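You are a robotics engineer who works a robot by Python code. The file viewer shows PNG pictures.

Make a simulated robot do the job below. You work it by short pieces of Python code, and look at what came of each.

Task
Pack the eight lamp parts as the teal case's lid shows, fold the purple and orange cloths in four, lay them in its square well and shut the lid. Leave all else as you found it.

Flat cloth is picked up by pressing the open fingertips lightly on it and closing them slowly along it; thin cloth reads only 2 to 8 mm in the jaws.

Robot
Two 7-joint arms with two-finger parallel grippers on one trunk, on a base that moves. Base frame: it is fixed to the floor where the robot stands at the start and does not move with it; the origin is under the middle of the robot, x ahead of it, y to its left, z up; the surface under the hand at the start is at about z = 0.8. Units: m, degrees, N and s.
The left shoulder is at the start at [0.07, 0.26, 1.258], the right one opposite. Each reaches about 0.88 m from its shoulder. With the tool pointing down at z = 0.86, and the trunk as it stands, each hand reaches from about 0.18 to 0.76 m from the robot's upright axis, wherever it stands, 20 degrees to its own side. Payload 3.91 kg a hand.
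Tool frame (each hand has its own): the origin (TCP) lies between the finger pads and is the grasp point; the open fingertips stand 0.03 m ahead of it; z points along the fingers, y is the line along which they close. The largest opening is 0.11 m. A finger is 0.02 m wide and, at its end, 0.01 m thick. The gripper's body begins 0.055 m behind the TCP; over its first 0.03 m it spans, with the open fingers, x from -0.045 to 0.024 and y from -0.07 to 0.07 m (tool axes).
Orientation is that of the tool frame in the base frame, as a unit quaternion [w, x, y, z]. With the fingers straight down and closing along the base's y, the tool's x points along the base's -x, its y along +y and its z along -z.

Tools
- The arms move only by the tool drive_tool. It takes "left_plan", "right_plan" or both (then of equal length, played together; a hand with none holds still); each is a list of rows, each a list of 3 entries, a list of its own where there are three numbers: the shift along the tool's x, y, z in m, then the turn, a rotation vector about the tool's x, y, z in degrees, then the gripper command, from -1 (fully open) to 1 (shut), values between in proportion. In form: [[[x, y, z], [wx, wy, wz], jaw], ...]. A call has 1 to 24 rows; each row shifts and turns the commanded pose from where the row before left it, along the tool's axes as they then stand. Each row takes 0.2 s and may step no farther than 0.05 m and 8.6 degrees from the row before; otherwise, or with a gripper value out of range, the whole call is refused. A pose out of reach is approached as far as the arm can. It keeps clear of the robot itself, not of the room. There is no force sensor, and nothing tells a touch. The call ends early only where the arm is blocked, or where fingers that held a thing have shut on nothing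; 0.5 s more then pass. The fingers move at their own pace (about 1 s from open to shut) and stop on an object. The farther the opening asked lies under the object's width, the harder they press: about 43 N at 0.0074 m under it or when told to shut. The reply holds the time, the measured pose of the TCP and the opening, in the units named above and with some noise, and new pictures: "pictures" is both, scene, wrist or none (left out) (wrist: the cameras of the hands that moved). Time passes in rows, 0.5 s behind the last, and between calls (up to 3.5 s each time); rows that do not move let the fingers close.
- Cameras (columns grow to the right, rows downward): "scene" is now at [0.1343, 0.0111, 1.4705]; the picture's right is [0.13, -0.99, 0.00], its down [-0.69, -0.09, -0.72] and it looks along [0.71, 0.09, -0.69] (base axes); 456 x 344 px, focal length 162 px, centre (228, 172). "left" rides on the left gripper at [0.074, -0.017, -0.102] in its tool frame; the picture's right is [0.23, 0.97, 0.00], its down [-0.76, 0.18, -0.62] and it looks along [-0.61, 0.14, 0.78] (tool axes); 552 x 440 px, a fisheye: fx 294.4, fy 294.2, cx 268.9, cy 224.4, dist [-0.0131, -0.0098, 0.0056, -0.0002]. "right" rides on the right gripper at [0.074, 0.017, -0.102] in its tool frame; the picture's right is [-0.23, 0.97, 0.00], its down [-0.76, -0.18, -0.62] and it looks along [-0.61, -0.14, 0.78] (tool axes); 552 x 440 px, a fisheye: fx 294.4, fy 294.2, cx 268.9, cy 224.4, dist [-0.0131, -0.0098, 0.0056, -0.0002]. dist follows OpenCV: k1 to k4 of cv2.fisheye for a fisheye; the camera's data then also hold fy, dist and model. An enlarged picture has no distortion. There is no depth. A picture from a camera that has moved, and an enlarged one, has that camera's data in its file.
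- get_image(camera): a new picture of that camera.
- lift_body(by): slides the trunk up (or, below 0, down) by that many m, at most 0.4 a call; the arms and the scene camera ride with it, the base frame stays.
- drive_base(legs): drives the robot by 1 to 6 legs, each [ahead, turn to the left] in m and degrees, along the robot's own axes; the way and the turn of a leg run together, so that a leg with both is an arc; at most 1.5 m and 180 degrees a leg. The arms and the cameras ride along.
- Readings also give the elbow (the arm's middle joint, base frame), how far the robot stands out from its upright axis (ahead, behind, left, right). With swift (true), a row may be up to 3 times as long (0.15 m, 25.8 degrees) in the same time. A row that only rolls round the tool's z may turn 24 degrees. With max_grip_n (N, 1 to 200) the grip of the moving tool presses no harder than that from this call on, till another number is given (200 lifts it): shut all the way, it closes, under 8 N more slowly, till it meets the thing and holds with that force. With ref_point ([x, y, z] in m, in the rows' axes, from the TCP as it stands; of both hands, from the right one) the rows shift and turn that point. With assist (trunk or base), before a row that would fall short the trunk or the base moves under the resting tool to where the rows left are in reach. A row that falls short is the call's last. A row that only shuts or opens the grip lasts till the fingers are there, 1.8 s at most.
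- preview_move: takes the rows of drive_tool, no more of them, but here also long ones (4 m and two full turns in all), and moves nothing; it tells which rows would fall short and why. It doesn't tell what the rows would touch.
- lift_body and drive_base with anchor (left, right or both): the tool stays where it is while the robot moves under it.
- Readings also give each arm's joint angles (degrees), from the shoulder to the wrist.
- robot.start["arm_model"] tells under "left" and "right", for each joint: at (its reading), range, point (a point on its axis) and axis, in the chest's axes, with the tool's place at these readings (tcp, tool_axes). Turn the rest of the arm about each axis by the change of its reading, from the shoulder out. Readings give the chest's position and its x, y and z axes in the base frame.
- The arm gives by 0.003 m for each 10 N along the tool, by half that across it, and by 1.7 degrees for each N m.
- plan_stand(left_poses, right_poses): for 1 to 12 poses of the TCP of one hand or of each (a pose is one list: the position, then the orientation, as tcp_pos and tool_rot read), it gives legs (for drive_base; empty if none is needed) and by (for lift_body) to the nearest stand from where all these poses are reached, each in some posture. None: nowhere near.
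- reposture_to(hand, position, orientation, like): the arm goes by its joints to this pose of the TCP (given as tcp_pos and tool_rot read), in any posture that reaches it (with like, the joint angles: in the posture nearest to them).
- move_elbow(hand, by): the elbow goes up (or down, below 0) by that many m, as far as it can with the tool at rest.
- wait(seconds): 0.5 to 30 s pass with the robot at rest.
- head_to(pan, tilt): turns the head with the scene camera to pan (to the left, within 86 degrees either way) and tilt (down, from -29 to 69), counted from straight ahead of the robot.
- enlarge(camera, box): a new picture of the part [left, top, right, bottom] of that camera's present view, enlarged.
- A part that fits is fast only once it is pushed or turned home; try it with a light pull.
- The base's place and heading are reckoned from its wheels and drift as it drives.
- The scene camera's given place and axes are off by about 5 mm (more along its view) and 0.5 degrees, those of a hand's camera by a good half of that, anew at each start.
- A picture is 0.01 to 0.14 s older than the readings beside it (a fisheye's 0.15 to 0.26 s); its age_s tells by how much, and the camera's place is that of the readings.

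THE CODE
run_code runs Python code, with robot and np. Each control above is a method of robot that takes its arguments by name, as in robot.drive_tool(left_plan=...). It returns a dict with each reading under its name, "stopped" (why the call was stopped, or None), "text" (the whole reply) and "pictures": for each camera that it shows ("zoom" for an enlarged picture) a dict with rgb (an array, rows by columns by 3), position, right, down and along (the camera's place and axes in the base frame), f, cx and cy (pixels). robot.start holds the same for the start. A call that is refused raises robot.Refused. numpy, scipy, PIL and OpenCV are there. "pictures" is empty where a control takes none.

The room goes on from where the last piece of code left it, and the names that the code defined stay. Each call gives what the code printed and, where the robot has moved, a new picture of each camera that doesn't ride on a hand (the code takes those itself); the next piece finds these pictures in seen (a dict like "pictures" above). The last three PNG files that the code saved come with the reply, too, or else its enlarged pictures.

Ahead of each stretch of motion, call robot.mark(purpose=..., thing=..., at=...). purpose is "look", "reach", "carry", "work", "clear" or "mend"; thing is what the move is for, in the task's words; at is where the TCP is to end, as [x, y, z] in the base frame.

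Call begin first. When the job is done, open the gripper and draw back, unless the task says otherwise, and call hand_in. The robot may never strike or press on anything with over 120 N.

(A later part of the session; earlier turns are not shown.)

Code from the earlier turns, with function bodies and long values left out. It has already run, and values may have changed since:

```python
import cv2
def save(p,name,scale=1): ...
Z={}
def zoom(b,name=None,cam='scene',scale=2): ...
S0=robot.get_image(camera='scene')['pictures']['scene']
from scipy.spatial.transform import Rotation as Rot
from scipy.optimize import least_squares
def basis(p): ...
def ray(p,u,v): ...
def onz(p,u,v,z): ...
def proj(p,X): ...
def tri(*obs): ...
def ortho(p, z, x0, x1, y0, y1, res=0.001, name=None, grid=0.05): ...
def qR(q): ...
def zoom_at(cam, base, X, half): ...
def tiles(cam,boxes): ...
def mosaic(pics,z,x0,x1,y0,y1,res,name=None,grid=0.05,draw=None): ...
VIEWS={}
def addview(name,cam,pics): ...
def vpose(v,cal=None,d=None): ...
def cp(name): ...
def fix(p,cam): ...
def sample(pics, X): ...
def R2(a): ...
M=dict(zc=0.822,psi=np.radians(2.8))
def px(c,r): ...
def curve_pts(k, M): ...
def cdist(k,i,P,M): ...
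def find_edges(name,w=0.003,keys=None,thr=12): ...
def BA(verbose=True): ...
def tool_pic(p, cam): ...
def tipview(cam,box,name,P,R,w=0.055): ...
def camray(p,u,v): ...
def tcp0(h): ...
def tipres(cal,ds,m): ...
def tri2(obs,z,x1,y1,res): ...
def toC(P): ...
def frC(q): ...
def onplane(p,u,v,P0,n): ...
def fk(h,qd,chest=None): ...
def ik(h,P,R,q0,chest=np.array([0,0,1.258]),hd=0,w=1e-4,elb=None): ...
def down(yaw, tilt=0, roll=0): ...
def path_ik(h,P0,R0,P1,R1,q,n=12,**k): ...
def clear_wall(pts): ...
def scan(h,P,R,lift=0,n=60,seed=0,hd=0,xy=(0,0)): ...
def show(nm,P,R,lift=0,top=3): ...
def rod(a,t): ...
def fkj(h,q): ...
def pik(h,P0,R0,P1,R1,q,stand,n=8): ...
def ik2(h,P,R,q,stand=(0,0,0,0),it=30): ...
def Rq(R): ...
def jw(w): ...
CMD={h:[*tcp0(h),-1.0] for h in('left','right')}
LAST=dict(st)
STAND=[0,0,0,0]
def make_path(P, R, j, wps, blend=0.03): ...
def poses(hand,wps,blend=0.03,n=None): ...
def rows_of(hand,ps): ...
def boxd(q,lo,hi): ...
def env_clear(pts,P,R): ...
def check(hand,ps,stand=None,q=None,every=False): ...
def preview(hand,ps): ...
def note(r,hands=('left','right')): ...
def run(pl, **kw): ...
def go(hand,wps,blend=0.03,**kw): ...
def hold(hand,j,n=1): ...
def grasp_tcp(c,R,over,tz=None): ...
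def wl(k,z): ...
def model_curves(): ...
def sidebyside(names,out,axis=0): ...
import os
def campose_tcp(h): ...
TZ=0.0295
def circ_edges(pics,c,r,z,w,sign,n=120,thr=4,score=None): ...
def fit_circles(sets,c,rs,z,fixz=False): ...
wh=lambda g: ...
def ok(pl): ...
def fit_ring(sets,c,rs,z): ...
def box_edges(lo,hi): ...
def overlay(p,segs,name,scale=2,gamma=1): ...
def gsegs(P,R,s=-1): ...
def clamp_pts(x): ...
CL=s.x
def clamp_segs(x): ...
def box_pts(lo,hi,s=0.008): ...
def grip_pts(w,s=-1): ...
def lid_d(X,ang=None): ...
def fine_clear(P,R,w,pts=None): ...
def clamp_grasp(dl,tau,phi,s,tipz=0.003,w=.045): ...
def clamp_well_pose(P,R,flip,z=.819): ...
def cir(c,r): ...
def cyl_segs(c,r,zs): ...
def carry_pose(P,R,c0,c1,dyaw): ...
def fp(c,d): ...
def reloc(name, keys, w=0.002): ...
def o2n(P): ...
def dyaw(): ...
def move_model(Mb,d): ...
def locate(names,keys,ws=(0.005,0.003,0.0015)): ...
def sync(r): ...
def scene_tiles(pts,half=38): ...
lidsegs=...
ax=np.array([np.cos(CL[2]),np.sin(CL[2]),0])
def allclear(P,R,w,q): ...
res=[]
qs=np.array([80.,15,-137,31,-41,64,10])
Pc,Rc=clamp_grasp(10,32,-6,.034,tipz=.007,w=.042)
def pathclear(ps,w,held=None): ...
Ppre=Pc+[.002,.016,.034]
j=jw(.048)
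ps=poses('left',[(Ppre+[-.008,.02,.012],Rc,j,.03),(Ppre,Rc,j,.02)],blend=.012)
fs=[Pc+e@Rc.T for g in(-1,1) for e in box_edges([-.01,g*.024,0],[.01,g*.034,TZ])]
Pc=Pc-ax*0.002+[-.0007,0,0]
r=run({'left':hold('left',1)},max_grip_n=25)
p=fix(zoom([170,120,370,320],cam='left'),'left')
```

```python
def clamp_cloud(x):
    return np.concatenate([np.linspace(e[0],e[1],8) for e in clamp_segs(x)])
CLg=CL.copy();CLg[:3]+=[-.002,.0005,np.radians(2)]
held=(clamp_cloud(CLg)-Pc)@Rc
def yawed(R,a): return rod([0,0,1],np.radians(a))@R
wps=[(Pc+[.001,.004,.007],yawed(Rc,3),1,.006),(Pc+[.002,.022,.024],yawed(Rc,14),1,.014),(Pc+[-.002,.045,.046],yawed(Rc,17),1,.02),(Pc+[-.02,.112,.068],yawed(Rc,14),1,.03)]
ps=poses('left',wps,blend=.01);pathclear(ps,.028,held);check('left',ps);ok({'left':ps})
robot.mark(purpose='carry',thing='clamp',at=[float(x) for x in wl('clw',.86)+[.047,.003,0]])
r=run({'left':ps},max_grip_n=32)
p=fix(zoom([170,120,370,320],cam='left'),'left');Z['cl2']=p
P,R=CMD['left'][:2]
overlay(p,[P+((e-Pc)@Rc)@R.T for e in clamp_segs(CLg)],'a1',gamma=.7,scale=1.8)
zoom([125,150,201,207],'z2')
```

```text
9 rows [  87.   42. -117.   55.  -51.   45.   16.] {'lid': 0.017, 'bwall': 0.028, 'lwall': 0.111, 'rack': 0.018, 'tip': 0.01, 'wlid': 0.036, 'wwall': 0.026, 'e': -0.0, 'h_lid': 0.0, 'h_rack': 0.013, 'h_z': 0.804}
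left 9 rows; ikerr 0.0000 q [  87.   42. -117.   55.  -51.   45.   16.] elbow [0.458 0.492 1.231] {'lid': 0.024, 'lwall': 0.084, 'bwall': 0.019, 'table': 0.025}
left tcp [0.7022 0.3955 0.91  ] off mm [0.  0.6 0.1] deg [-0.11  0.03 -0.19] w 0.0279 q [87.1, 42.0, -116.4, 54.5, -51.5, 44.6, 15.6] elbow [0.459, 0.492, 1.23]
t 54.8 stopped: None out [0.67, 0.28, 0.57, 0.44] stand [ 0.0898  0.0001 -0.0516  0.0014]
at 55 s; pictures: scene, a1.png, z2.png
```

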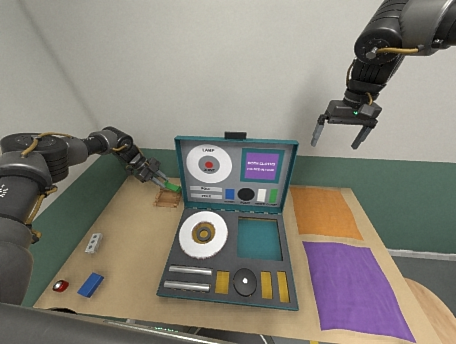

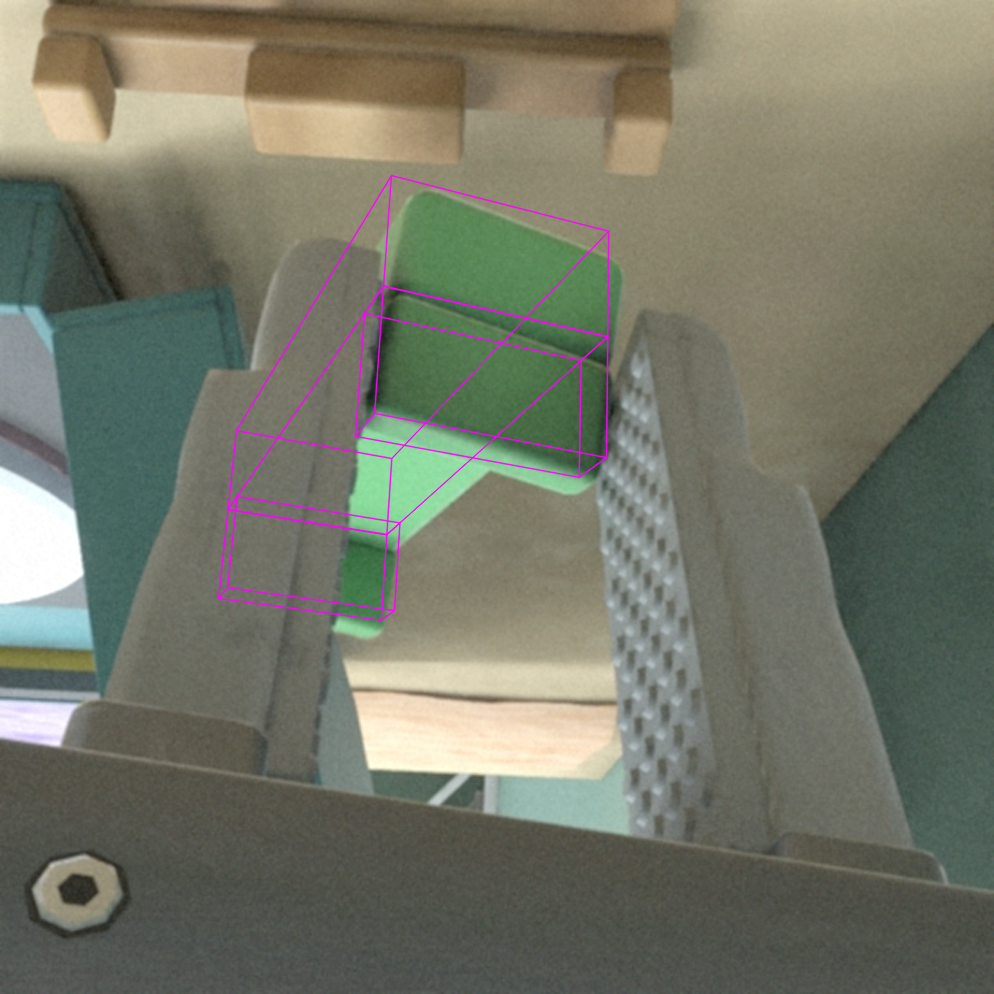

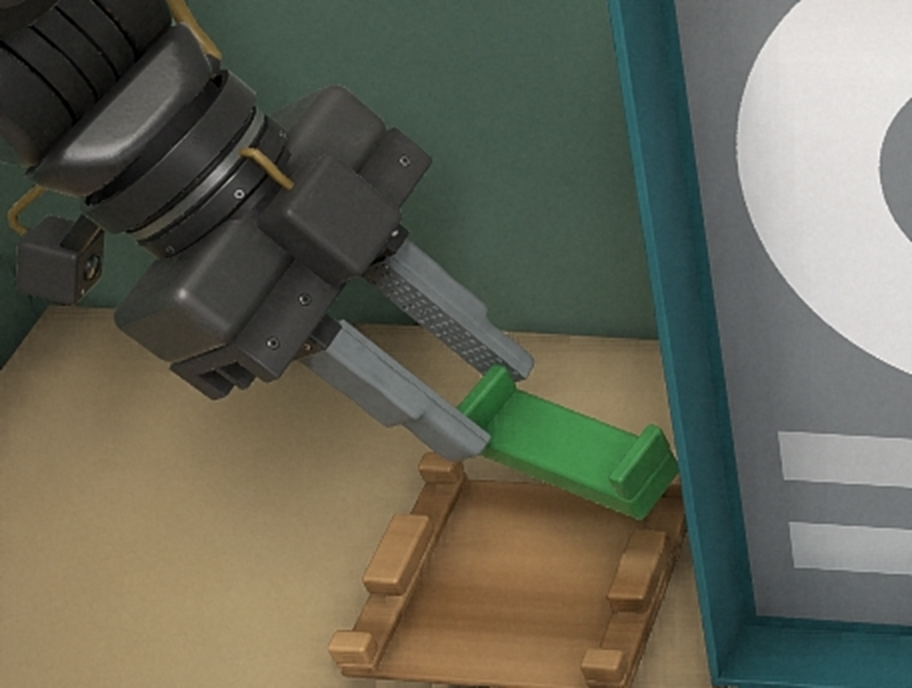

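```python
def rbox(X,lo,hi,r):
    c=(np.array(lo)+hi)/2;h=(np.array(hi)-lo)/2-r;q=abs(X-c)-h
    return np.linalg.norm(np.maximum(q,0),axis=-1)+np.minimum(q.max(-1),0)-r
def clamp_sdf(X,d):
    L,W,H1,H2,T=d;r=.002
    return np.minimum(rbox(X,[-L/2,-W/2,0],[L/2,W/2,H1],r),rbox(np.concatenate([abs(X[...,:1]),X[...,1:]],-1),[L/2-T,-W/2,H1],[L/2,W/2,H2],r))
def outline(p,mask,bad=None,step=3):
    m=cv2.morphologyEx(mask.astype(np.uint8),cv2.MORPH_OPEN,np.ones((3,3)));m=cv2.morphologyEx(m,cv2.MORPH_CLOSE,np.ones((3,3)))
    cs,_=cv2.findContours(m,cv2.RETR_EXTERNAL,cv2.CHAIN_APPROX_NONE);pts=np.concatenate([c[:,0] for c in cs if cv2.contourArea(c)>150])[::step]
    if bad is not None: pts=pts[~cv2.dilate(bad.astype(np.uint8),np.ones((7,7)))[pts[:,1],pts[:,0]].astype(bool)]
    g=cv2.GaussianBlur(m.astype(np.float32),(0,0),2);gy,gx=np.gradient(g);n=-np.c_[gx[pts[:,1],pts[:,0]],gy[pts[:,1],pts[:,0]]];n/=np.linalg.norm(n,axis=1)[:,None]+1e-9
    uv=pts+.5+.5*n
    return p,uv,np.array([ray(p,u,v)[1] for u,v in uv])
def fit_sdf(outs,sdf,P,R,dims,free=True,span=.06,prior=None):
    def f(x):
        Rr=Rot.from_rotvec(x[3:6]).as_matrix()@R;Pp=P+x[:3];r=[];dd=np.array(dims)+(x[6:] if free else 0)
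        for p,uv,d in outs:
            o=np.array(p['position']);t0=(d@(P-o))[:,None]+np.linspace(-span,span,81)
            v=sdf((o+d[:,None]*t0[...,None]-Pp)@Rr,dd);tb=t0[np.arange(len(d)),v.argmin(1)]
            t1=tb[:,None]+np.linspace(-span/40,span/40,13);r.append(sdf((o+d[:,None]*t1[...,None]-Pp)@Rr,dd).min(1))
        if free: r.append(x[6:]*.5)
        if prior is not None: r.append(prior(Pp,Rr))
        return np.concatenate(r)
    x=np.zeros(6+(len(dims) if free else 0))
    for fs in(.002,.0004):
        s=least_squares(f,x,loss='cauchy',f_scale=fs,x_scale=np.r_[[.001]*3,[.02]*3,[.001]*(len(x)-6)],diff_step=None,max_nfev=40);x=s.x
    print('fit med mm %.2f'%(np.median(abs(s.fun))*1e3),len(s.fun),'shift',(x[:3]*1e3).round(1),np.degrees(x[3:6]).round(1))
    return P+x[:3],Rot.from_rotvec(x[3:6]).as_matrix()@R,np.array(dims)+(x[6:] if free else 0)
def green(p):
    a=cv2.GaussianBlur(p['rgb'],(0,0),1).astype(float);return (a[...,1]>1.3*a[...,0])&(a[...,1]>1.3*a[...,2])&(a[...,1]>18)
def finger_mask(p,P,R,w):
    m=np.zeros(p['rgb'].shape[:2],np.uint8)
    for g in(-1,1):
        for lo,hi in(([-.0105,g*w/2,-.06],[.0105,g*(w/2+.011),.028]),([-.0105,g*w/2,-.06],[.0105,g*(w/2+.016),.002])):
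            V=np.concatenate(box_edges(lo,hi));cv2.fillConvexPoly(m,cv2.convexHull(np.round(proj(p,P+V@R.T)).astype(np.int32)),1)
    return m>0
def show_out(outs,segs,names,scale=1.8):
    for (p,uv,d),n in zip(outs,names):
        q=dict(p,rgb=p['rgb'].copy())
        for u,v in uv.astype(int): q['rgb'][min(v,q['rgb'].shape[0]-1),min(u,q['rgb'].shape[1]-1)]=(255,255,0)
        overlay(q,segs,n,scale=scale,gamma=.8)
def csegs(Pq,Rq_,d):
    L,W,H1,H2,T=d
    return [Pq+e@Rq_.T for b in[([-L/2,-W/2,0],[L/2,W/2,H1]),([L/2-T,-W/2,H1],[L/2,W/2,H2]),([-L/2,-W/2,H1],[-L/2+T,W/2,H2])] for e in box_edges(*b)]
P,R=CMD['left'][:2];Rk=R@Rc.T@rod([0,0,1],CLg[2]);Pk=P+R@Rc.T@(np.r_[CLg[:2],.802]-Pc)
outs=[outline(p,green(p),finger_mask(p,P,R,.028)) for p in(Z['cl2'],fix(Z['z2'],'scene'))]
Pk,Rk,DK=fit_sdf(outs,clamp_sdf,Pk,Rk,[.083,.027,.014,.028,.006]);print(DK,Rk)
show_out(outs,csegs(Pk,Rk,DK),['a1','a2'])
```

```text
fit med mm 0.11 211 shift [ 3.7 -3.5  0.3] [-2.6 -7.1 -0.3]
[0.0826 0.0258 0.0157 0.0303 0.0059] [[ 0.3002 -0.946  -0.1226]
 [ 0.9538  0.2968  0.0459]
 [-0.007  -0.1307  0.9914]]
at 55 s; pictures: a1.png, a2.png
```

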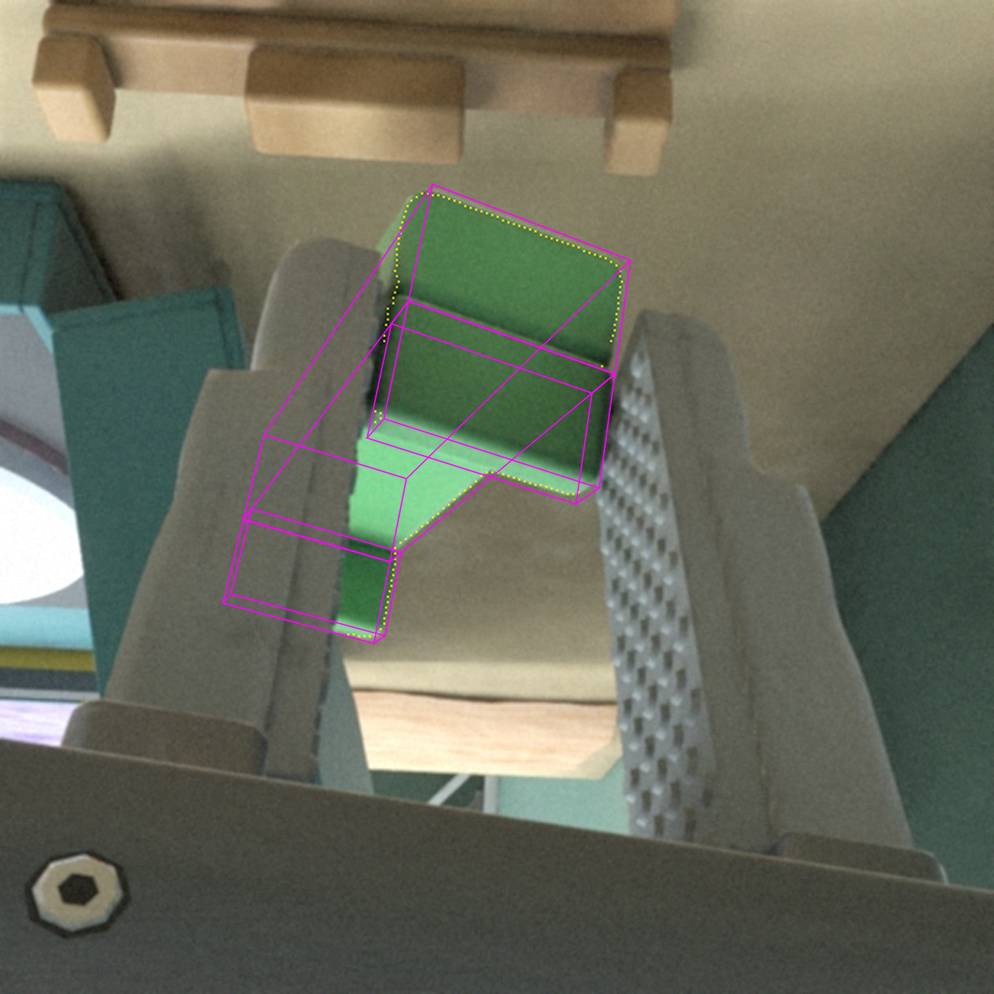

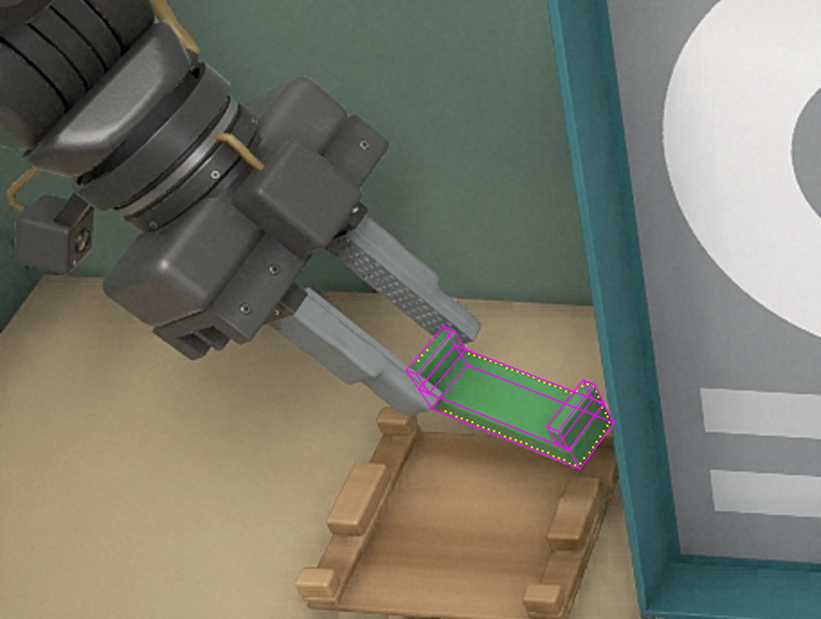

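```python
def inhand(h,Pk,Rk): P,R=CMD[h][:2];return R.T@(Pk-P),R.T@Rk
def tool_for(ih,Pt,Rt): R=Rt@ih[1].T;return np.array(Pt)-R@ih[0],R
ih=inhand('left',Pk,Rk);Rz_=lambda a: rod([0,0,1],np.radians(a));YAW=np.degrees(M['psi'])
held=(np.concatenate([np.linspace(e[0],e[1],6) for e in csegs(Pk,Rk,DK)])-P)@R
wps=[(*tool_for(ih,[.60,.34,.885],Rz_(62)),1,.04),(*tool_for(ih,[.50,.2,.895],Rz_(42)),1,.048),(*tool_for(ih,wl('clw',.875)+[.005,.01,0],Rz_(YAW+2)),1,.048),(*tool_for(ih,wl('clw',.84),Rz_(YAW)),1,.018)]
ps=poses('left',wps,blend=.025);pathclear(ps,.028,held);check('left',ps);ok({'left':ps})
Pw,Rw=tool_for(ih,wl('clw',.819),Rz_(YAW));print('lowest finger when seated',(Pw+grip_pts(.028)[1]@Rw.T)[:,2].min())
robot.mark(purpose='carry',thing='clamp',at=[float(x) for x in Pw])
r=run({'left':ps})
L9=robot.get_image(camera='left')['pictures']['left'];save(L9,'l1.png',2)
addview('S2','scene',scene_tiles([wl('clw',.84)]));save(VIEWS['S2']['pics'][0],'z2.png',2)
```

```text
17 rows [  84.  -21. -115.   72.  -58.   31.   22.] {'lid': 0.034, 'bwall': 0.071, 'lwall': 0.113, 'rack': 0.056, 'tip': 0.047, 'wlid': 0.046, 'wwall': 0.074, 'e': -0.0, 'h_lid': 0.024, 'h_rack': 0.046, 'h_z': 0.84}
left 17 rows; ikerr 0.0001 q [  84.  -21. -115.   72.  -58.   31.   22.] elbow [0.5   0.099 1.212] {'lid': 0.022, 'lwall': 0.053, 'bwall': 0.061, 'table': 0.066}
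lowest finger when seated 0.8282945479782634
left tcp [ 0.4216 -0.145   0.8815] off mm [-2.   0.4  0.8] deg [ 0.08 -0.15 -0.25] w 0.0279 q [84.7, -20.8, -115.1, 73.0, -57.3, 30.8, 22.6] elbow [0.501, 0.099, 1.214]
t 58.7 stopped: None out [0.65, 0.28, 0.33, 0.44] stand [ 0.0895 -0.0004 -0.0458  0.0015]
at 59 s; pictures: scene, l1.png, z2.png
```

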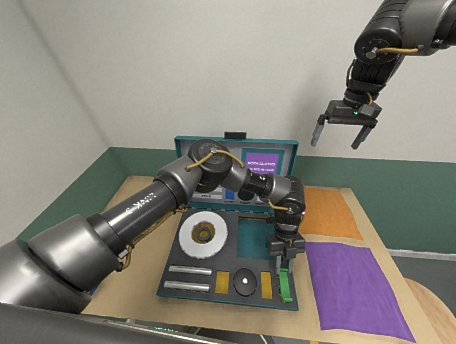

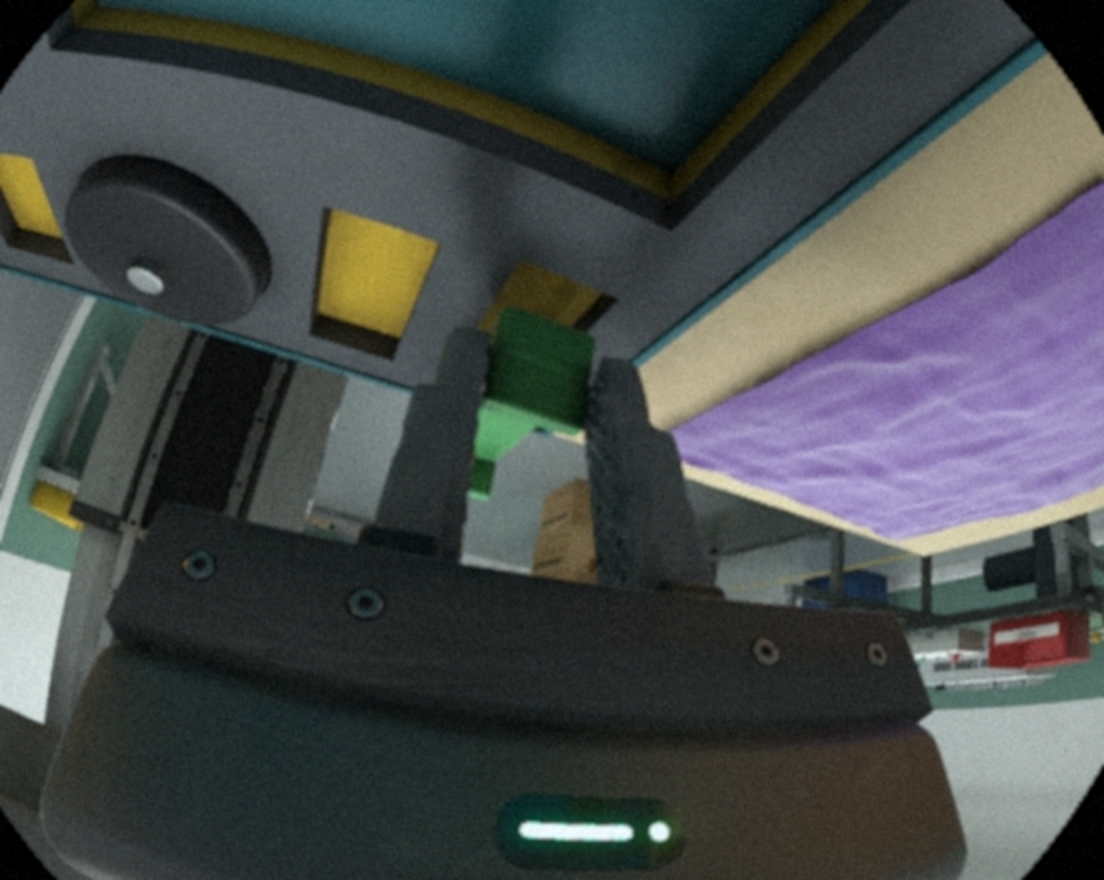

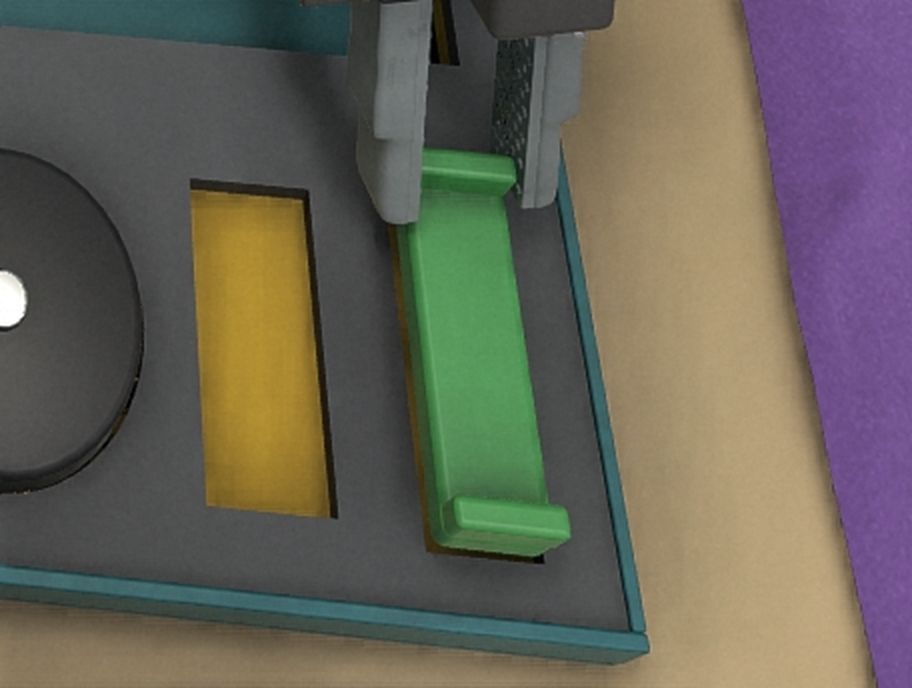

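```python
addview('L9','left',tiles('left',[(190,110,350,270),(140,70,260,200),(240,40,400,180),(0,0,160,140)]))
reloc('L9',['remw','clw','sq','batw'],0.003);reloc('S2',['remw','clw','sq'],0.002)
P,R=CMD['left'][:2];Pm_=np.array(LAST['left_tcp_pos'])
outs=[outline(p,green(p),finger_mask(p,Pm_,R,.028)) for p in(cp('L9')[0],cp('S2')[0])]
Pk,Rk,DK2=fit_sdf(outs,clamp_sdf,wl('clw',.84),Rz_(YAW),DK);print(DK2,'off mm',(Pk-wl('clw',.84))*1e3,'rot',Rot.from_matrix(Rk@Rz_(YAW).T).as_rotvec(degrees=True))
show_out(outs,csegs(Pk,Rk,DK2),['a1','a2']);print(campose_tcp('left')-P)
```

```text
L9 70 shift mm [-0.17 -0.18  0.52] [-0.14 -0.    0.01] med 0.14
S2 46 shift mm [ 0.28  0.06 -0.03] [ 0.06 -0.01  0.  ] med 0.15
fit med mm 0.13 310 shift [-2.6  1.9  1. ] [ 0.8  0.1 -0.4]
[0.0823 0.0272 0.0155 0.03   0.0064] off mm [-2.5694  1.9397  0.9881] rot [ 0.7889  0.1149 -0.4223]
[-0.0015  0.0004  0.0015]
at 59 s; pictures: a1.png, a2.png
```

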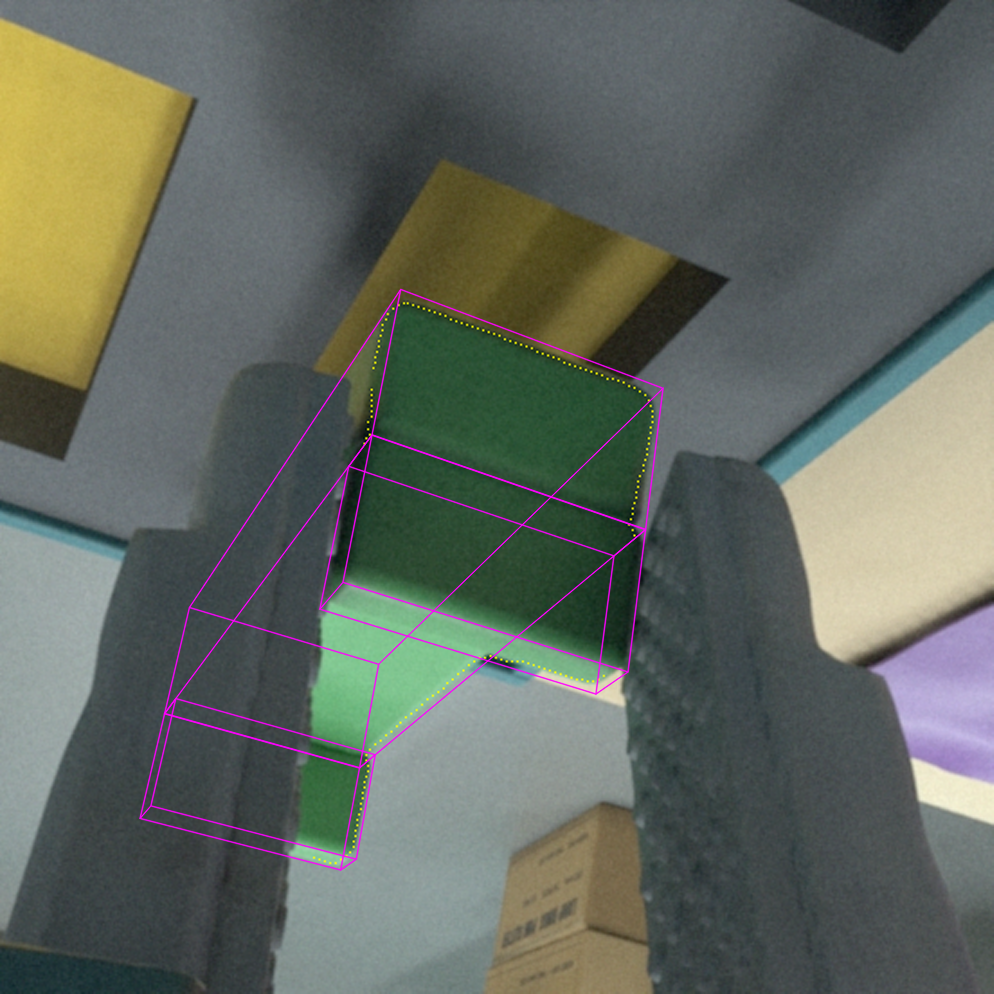

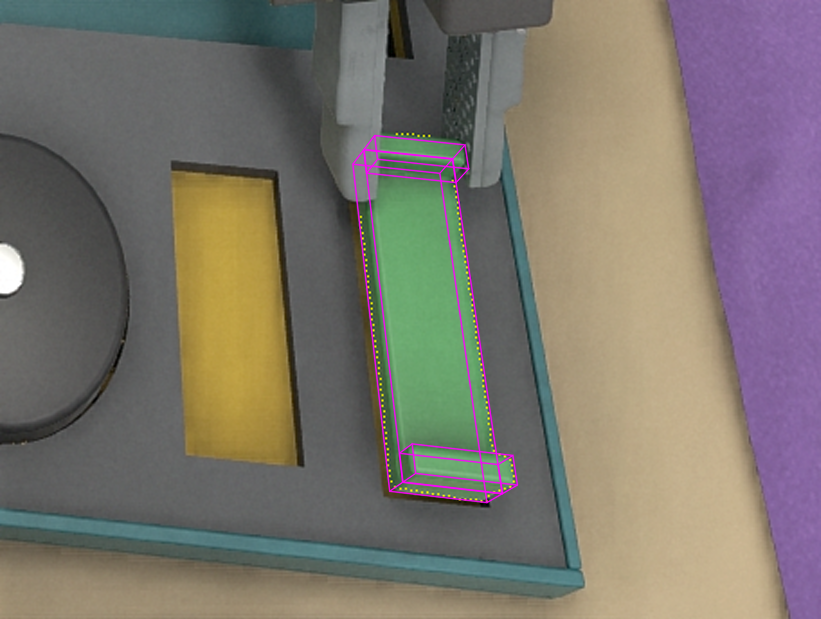

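```python
ih=inhand('left',Pk,Rk)
P1,R1=tool_for(ih,wl('clw',.8315),Rz_(YAW))
robot.mark(purpose='carry',thing='clamp',at=[float(x) for x in P1-[0,0,.012]])
r=run({'left':[(P1+[0,0,.004],R1,1),(P1,R1,1)]})
addview('S2','scene',scene_tiles([wl('clw',.84)]));addview('L9','left',tiles('left',[(190,110,350,270),(140,70,260,200),(240,40,400,180),(0,0,160,140)]))
reloc('L9',['remw','clw','sq','batw'],0.003);reloc('S2',['remw','sq'],0.002)
Pm_=np.array(LAST['left_tcp_pos'])
outs=[outline(p,green(p),finger_mask(p,Pm_,R1,.028)) for p in(cp('L9')[0],cp('S2')[0])]
Pk,Rk,DK2=fit_sdf(outs,clamp_sdf,wl('clw',.8315),Rz_(YAW),DK);print(DK2,'off mm',(Pk-wl('clw',.8315))*1e3,'rot',Rot.from_matrix(Rk@Rz_(YAW).T).as_rotvec(degrees=True))
show_out(outs,csegs(Pk,Rk,DK2),['a1','a2'])
```

```text
left tcp [ 0.4248 -0.1454  0.8718] off mm [-1.3  1.   0.5] deg [-0.17  0.11 -0.02] w 0.0279 q [83.4, -20.3, -115.7, 72.2, -56.2, 30.1, 21.8] elbow [0.501, 0.102, 1.206]
t 59.4 stopped: None out [0.65, 0.28, 0.33, 0.44] stand [ 0.0899 -0.0001 -0.0516  0.0014]
L9 24 shift mm [ 0.04 -0.82  2.28] [-0.09 -0.01 -0.02] med 0.35
S2 34 shift mm [0.2  0.04 0.06] [ 0.05 -0.01 -0.  ] med 0.11
fit med mm 0.15 319 shift [1.7 0.1 2.2] [ 0.3 -0.4  0.5]
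[0.0838 0.0269 0.0155 0.0296 0.0064] off mm [1.7075 0.1345 2.2235] rot [ 0.3342 -0.3864  0.5414]
at 59 s; pictures: scene, a1.png, a2.png
```

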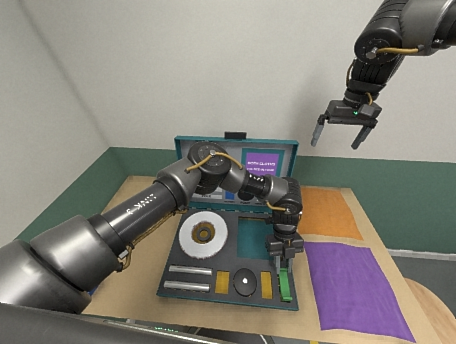

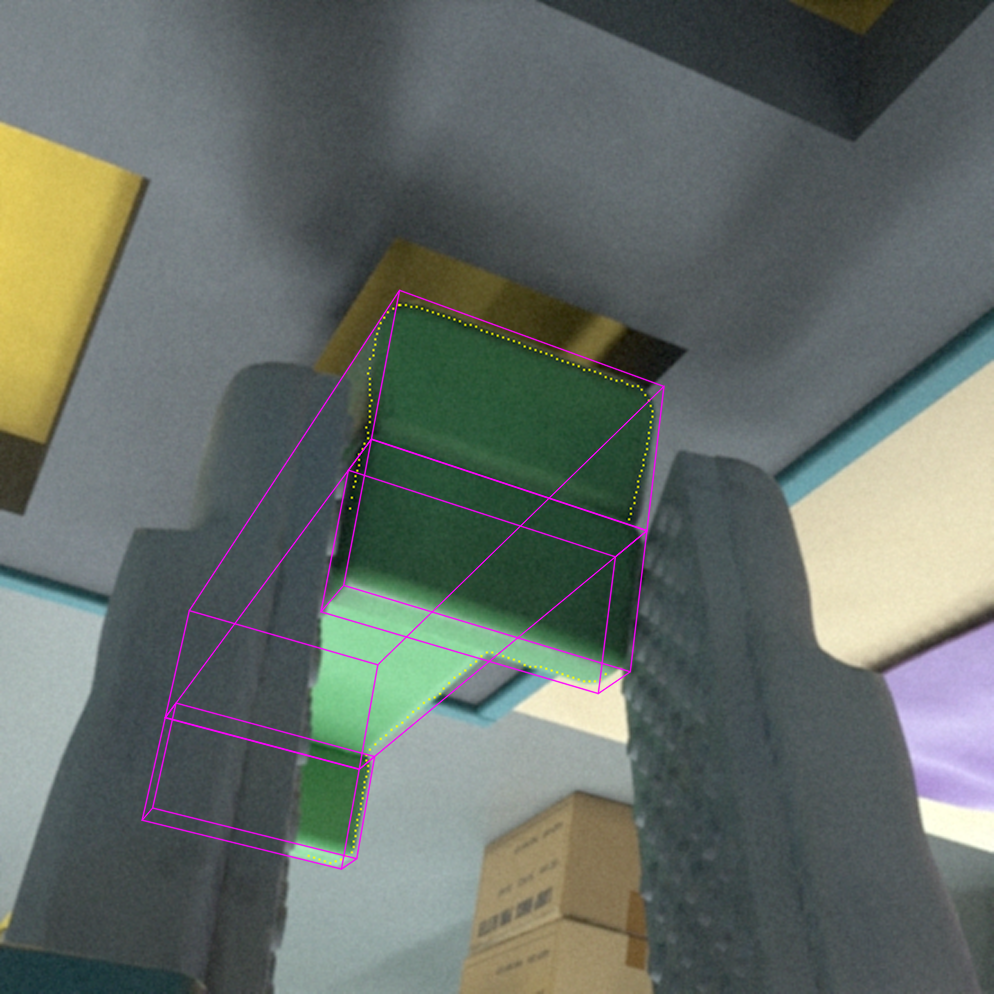

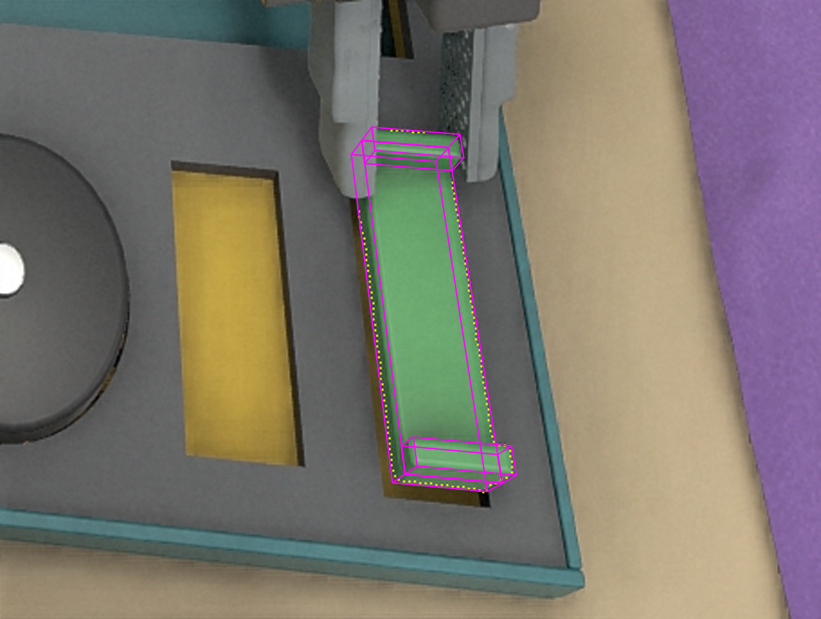

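```python
def meas_clamp(z):
    global Pk,Rk
    addview('S2','scene',scene_tiles([wl('clw',.84)]));addview('L9','left',tiles('left',[(190,110,350,270),(140,70,260,200),(240,40,400,180),(0,0,160,140)]))
    reloc('L9',['remw','clw','sq','batw'],0.003);reloc('S2',['remw','sq'],0.002)
    outs=[outline(p,green(p),finger_mask(p,np.array(LAST['left_tcp_pos']),CMD['left'][1],.028)) for p in(cp('L9')[0],cp('S2')[0])]
    Pk,Rk,DK2=fit_sdf(outs,clamp_sdf,wl('clw',z),Rz_(YAW),[.0828,.0268,.0155,.03,.0063]);print(DK2,'off mm',(Pk-wl('clw',z))*1e3,'rot',Rot.from_matrix(Rk@Rz_(YAW).T).as_rotvec(degrees=True))
    show_out(outs,csegs(Pk,Rk,DK2),['a1','a2'])
r=robot.wait(seconds=0.5);note(r,['left']);meas_clamp(.8315)
```

```text
left tcp [ 0.4246 -0.1455  0.872 ] off mm [-1.5  0.9  0.7] deg [-0.15 -0.03 -0.03] w 0.0279 q [83.4, -20.3, -115.6, 72.2, -56.2, 30.0, 21.8] elbow [0.501, 0.102, 1.207]
t 59.9 stopped: None out [0.65, 0.28, 0.33, 0.44] stand [ 0.0898 -0.0002 -0.0516  0.0014]
L9 65 shift mm [-0.23 -0.52  0.56] [-0.14  0.03 -0.02] med 0.15
S2 34 shift mm [0.23 0.03 0.04] [ 0.05 -0.01 -0.01] med 0.12
fit med mm 0.17 315 shift [1.3 0.1 0.9] [-0.  -0.6  0.8]
[0.0842 0.027  0.0153 0.0296 0.0061] off mm [1.3083 0.1092 0.9082] rot [-0.0344 -0.6056  0.8261]
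at 60 s; pictures: scene, a1.png, a2.png
```

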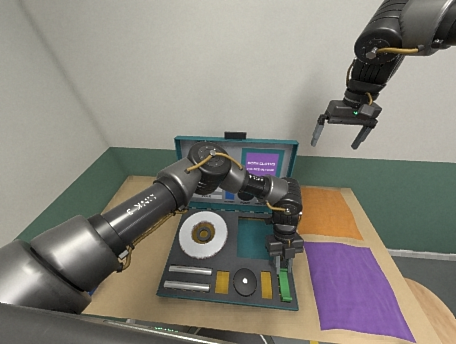

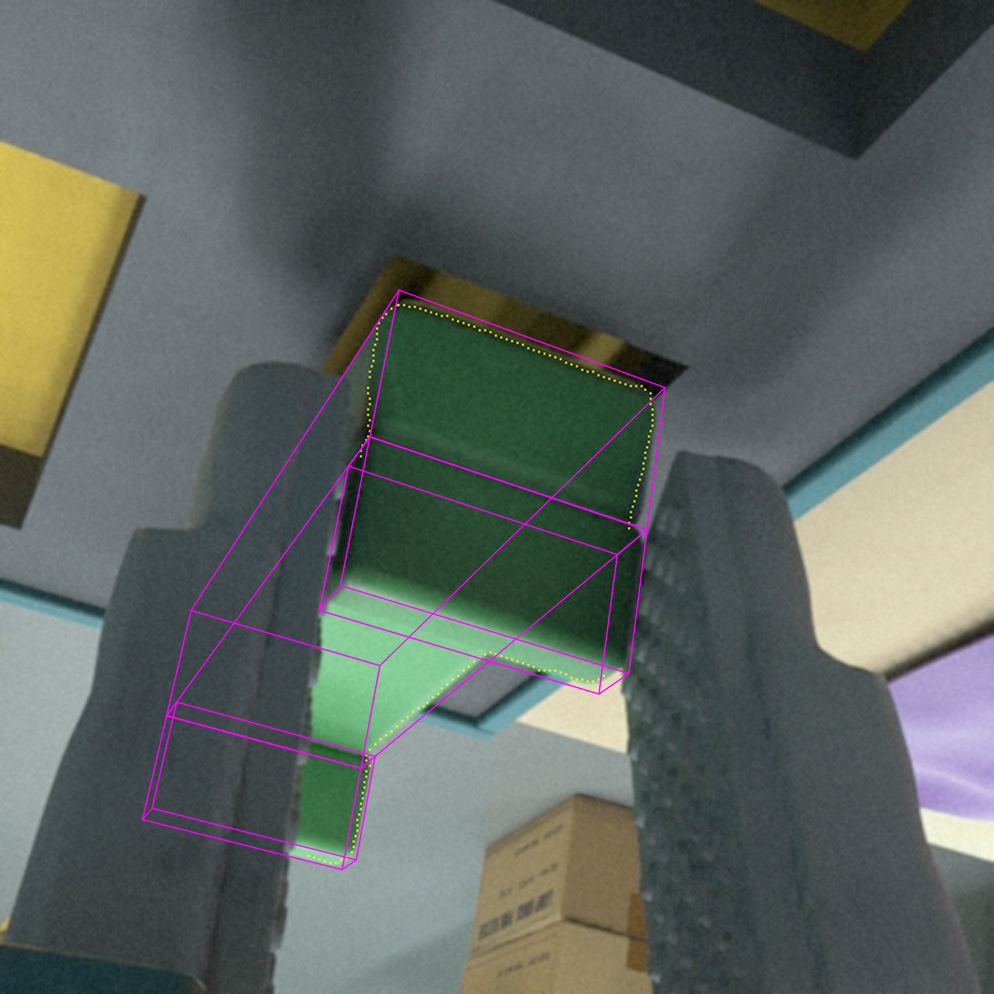

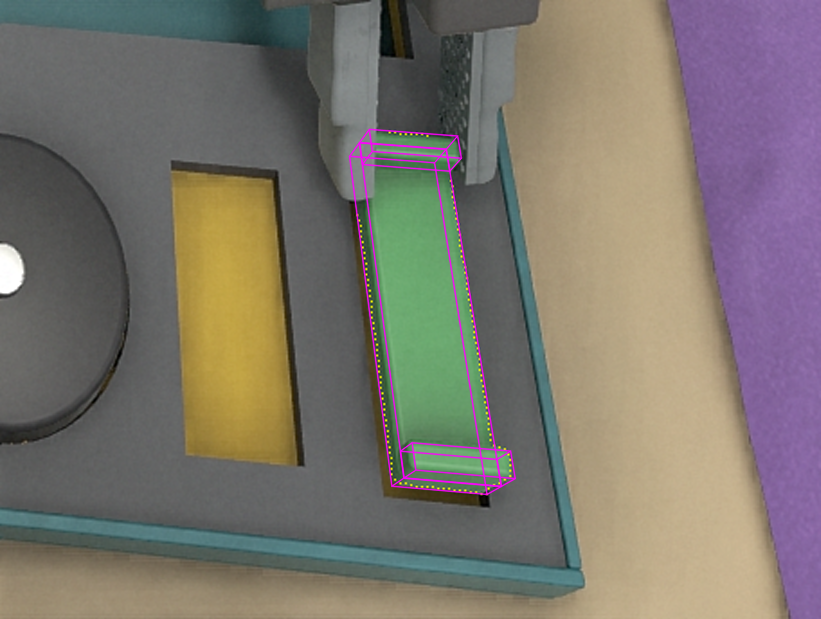

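```python
ih=inhand('left',Pk,Rk)
P1,R1=tool_for(ih,wl('clw',.8205),Rot.from_rotvec(np.radians([0,-.3,.3])).as_matrix()@Rz_(YAW))
print(P1-CMD['left'][0])
robot.mark(purpose='carry',thing='clamp',at=[float(x) for x in P1])
r=run({'left':[(P1+[0,0,.0095],R1,1),(P1+[0,0,.005],R1,1),(P1+[0,0,.0015],R1,1),(P1,R1,1),(P1,R1,1)]})
if r['left_tcp_pos'][2]-P1[2]<0.0032:
    robot.mark(purpose='clear',thing='clamp',at=[float(x) for x in P1+[0,0,.05]])
    r=run({'left':[(P1,R1,jw(.044)),(P1+[0,0,.001],R1,jw(.044))]})
save(scene_tiles([wl('clw',.84)])[0],'z2.png',2)
```

```text
[-0.0011 -0.0006 -0.0122]
left tcp [ 0.4226 -0.1464  0.8598] off mm [-2.4  0.6  0.7] deg [-0.1  -0.21 -0.  ] w 0.0279 q [82.1, -21.1, -117.0, 70.6, -55.8, 30.0, 20.6] elbow [0.497, 0.0979, 1.199]
t 61.0 stopped: None out [0.65, 0.28, 0.33, 0.44] stand [ 0.0897 -0.0003 -0.0516  0.0014]
left tcp [ 0.4234 -0.1464  0.8606] off mm [-1.6  0.6  0.5] deg [-0.19  0.26 -0.11] w 0.044 q [82.8, -21.4, -118.5, 70.5, -53.8, 31.6, 21.5] elbow [0.497, 0.096, 1.203]
t 62.0 stopped: None out [0.65, 0.28, 0.33, 0.44] stand [ 0.0897 -0.0002 -0.0516  0.0023]
at 62 s; pictures: scene, z2.png
```

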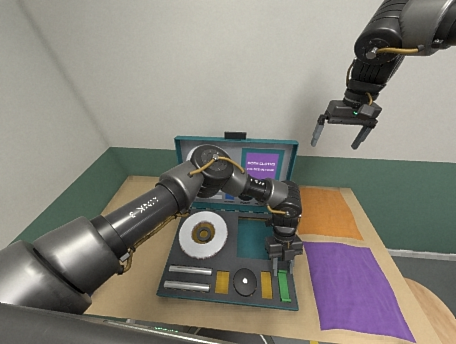

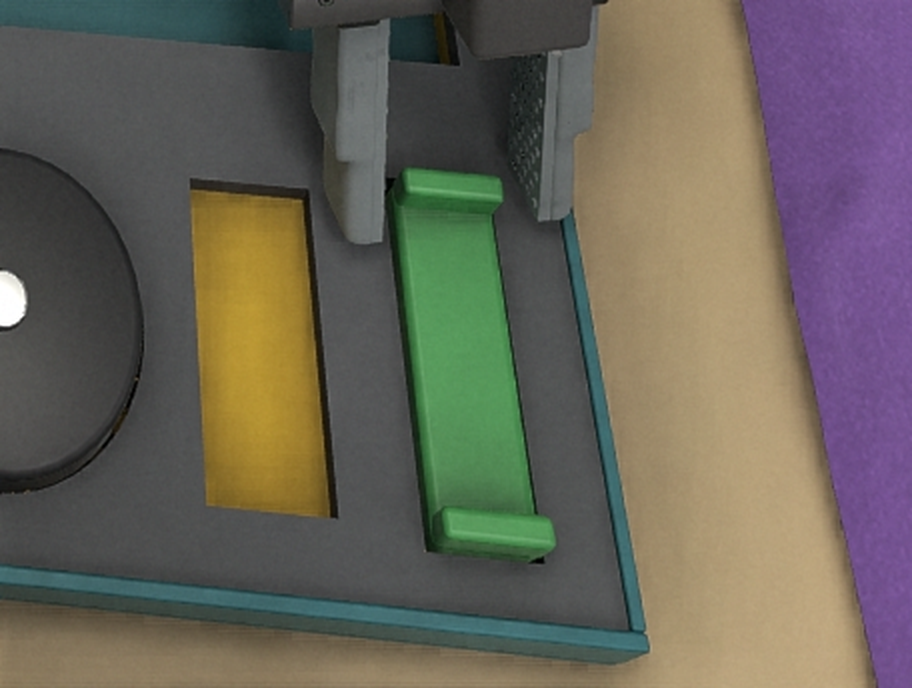

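```python
S0f=fix(S0,'scene')
for nm,uv in[('leg low',(1088,1022)),('leg2 low',(1118,990)),('base front',(690,915)),('base r',(820,1030)),('base l',(560,1010))]:
    print(nm,[onz(S0f,uv[0]/3,uv[1]/3,z).round(2) for z in(0,.1,.2,.3)])
print('stool rim',[onz(S0f,u/3,v/3,.45).round(2) for u,v in[(1190,781),(1300,840),(1342,930),(1290,982),(1200,940)]])
def mos0(n,z,x0,x1,y0,y1,res,nm,draw=None): mosaic(cp(n),z,x0,x1,y0,y1,res,nm,grid=0.01,draw=draw)
def rect(c,a,b,th): return np.array([[1,1],[1,-1],[-1,-1],[-1,1],[1,1]])*[a/2,b/2]@R2(np.radians(th)).T+c
dr=[rect([.2905,.494],.0605,.0385,-7.4),rect([.4217,.586],.0725,.0305,16.6),cir([.2735,.5925],.015)]
mos0('S0',.8235,.24,.48,.45,.63,.00025,'a',dr);mos0('L0',.8235,.24,.48,.45,.63,.00025,'b',dr)
sidebyside(['a','b'],'c',1);os.remove('a.png');os.remove('b.png')
zoom([340,260,456,344],'z2')
```

```text
leg low [array([ 0.24, -0.82,  0.  ]), array([ 0.23, -0.76,  0.1 ]), array([ 0.23, -0.71,  0.2 ]), array([ 0.22, -0.65,  0.3 ])]
leg2 low [array([ 0.3 , -0.91,  0.  ]), array([ 0.29, -0.84,  0.1 ]), array([ 0.28, -0.78,  0.2 ]), array([ 0.27, -0.72,  0.3 ])]
base front [array([0.3 , 0.03, 0.  ]), array([0.29, 0.03, 0.1 ]), array([0.28, 0.02, 0.2 ]), array([0.27, 0.02, 0.3 ])]
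base r [array([ 0.15, -0.26,  0.  ]), array([ 0.15, -0.25,  0.1 ]), array([ 0.15, -0.23,  0.2 ]), array([ 0.15, -0.21,  0.3 ])]
base l [array([0.11, 0.28, 0.  ]), array([0.11, 0.26, 0.1 ]), array([0.11, 0.24, 0.2 ]), array([0.12, 0.23, 0.3 ])]
stool rim [array([ 0.58, -0.91,  0.45]), array([ 0.5 , -1.04,  0.45]), array([ 0.37, -1.01,  0.45]), array([ 0.3 , -0.89,  0.45]), array([ 0.33, -0.78,  0.45])]
at 62 s; pictures: c.png, z2.png
```

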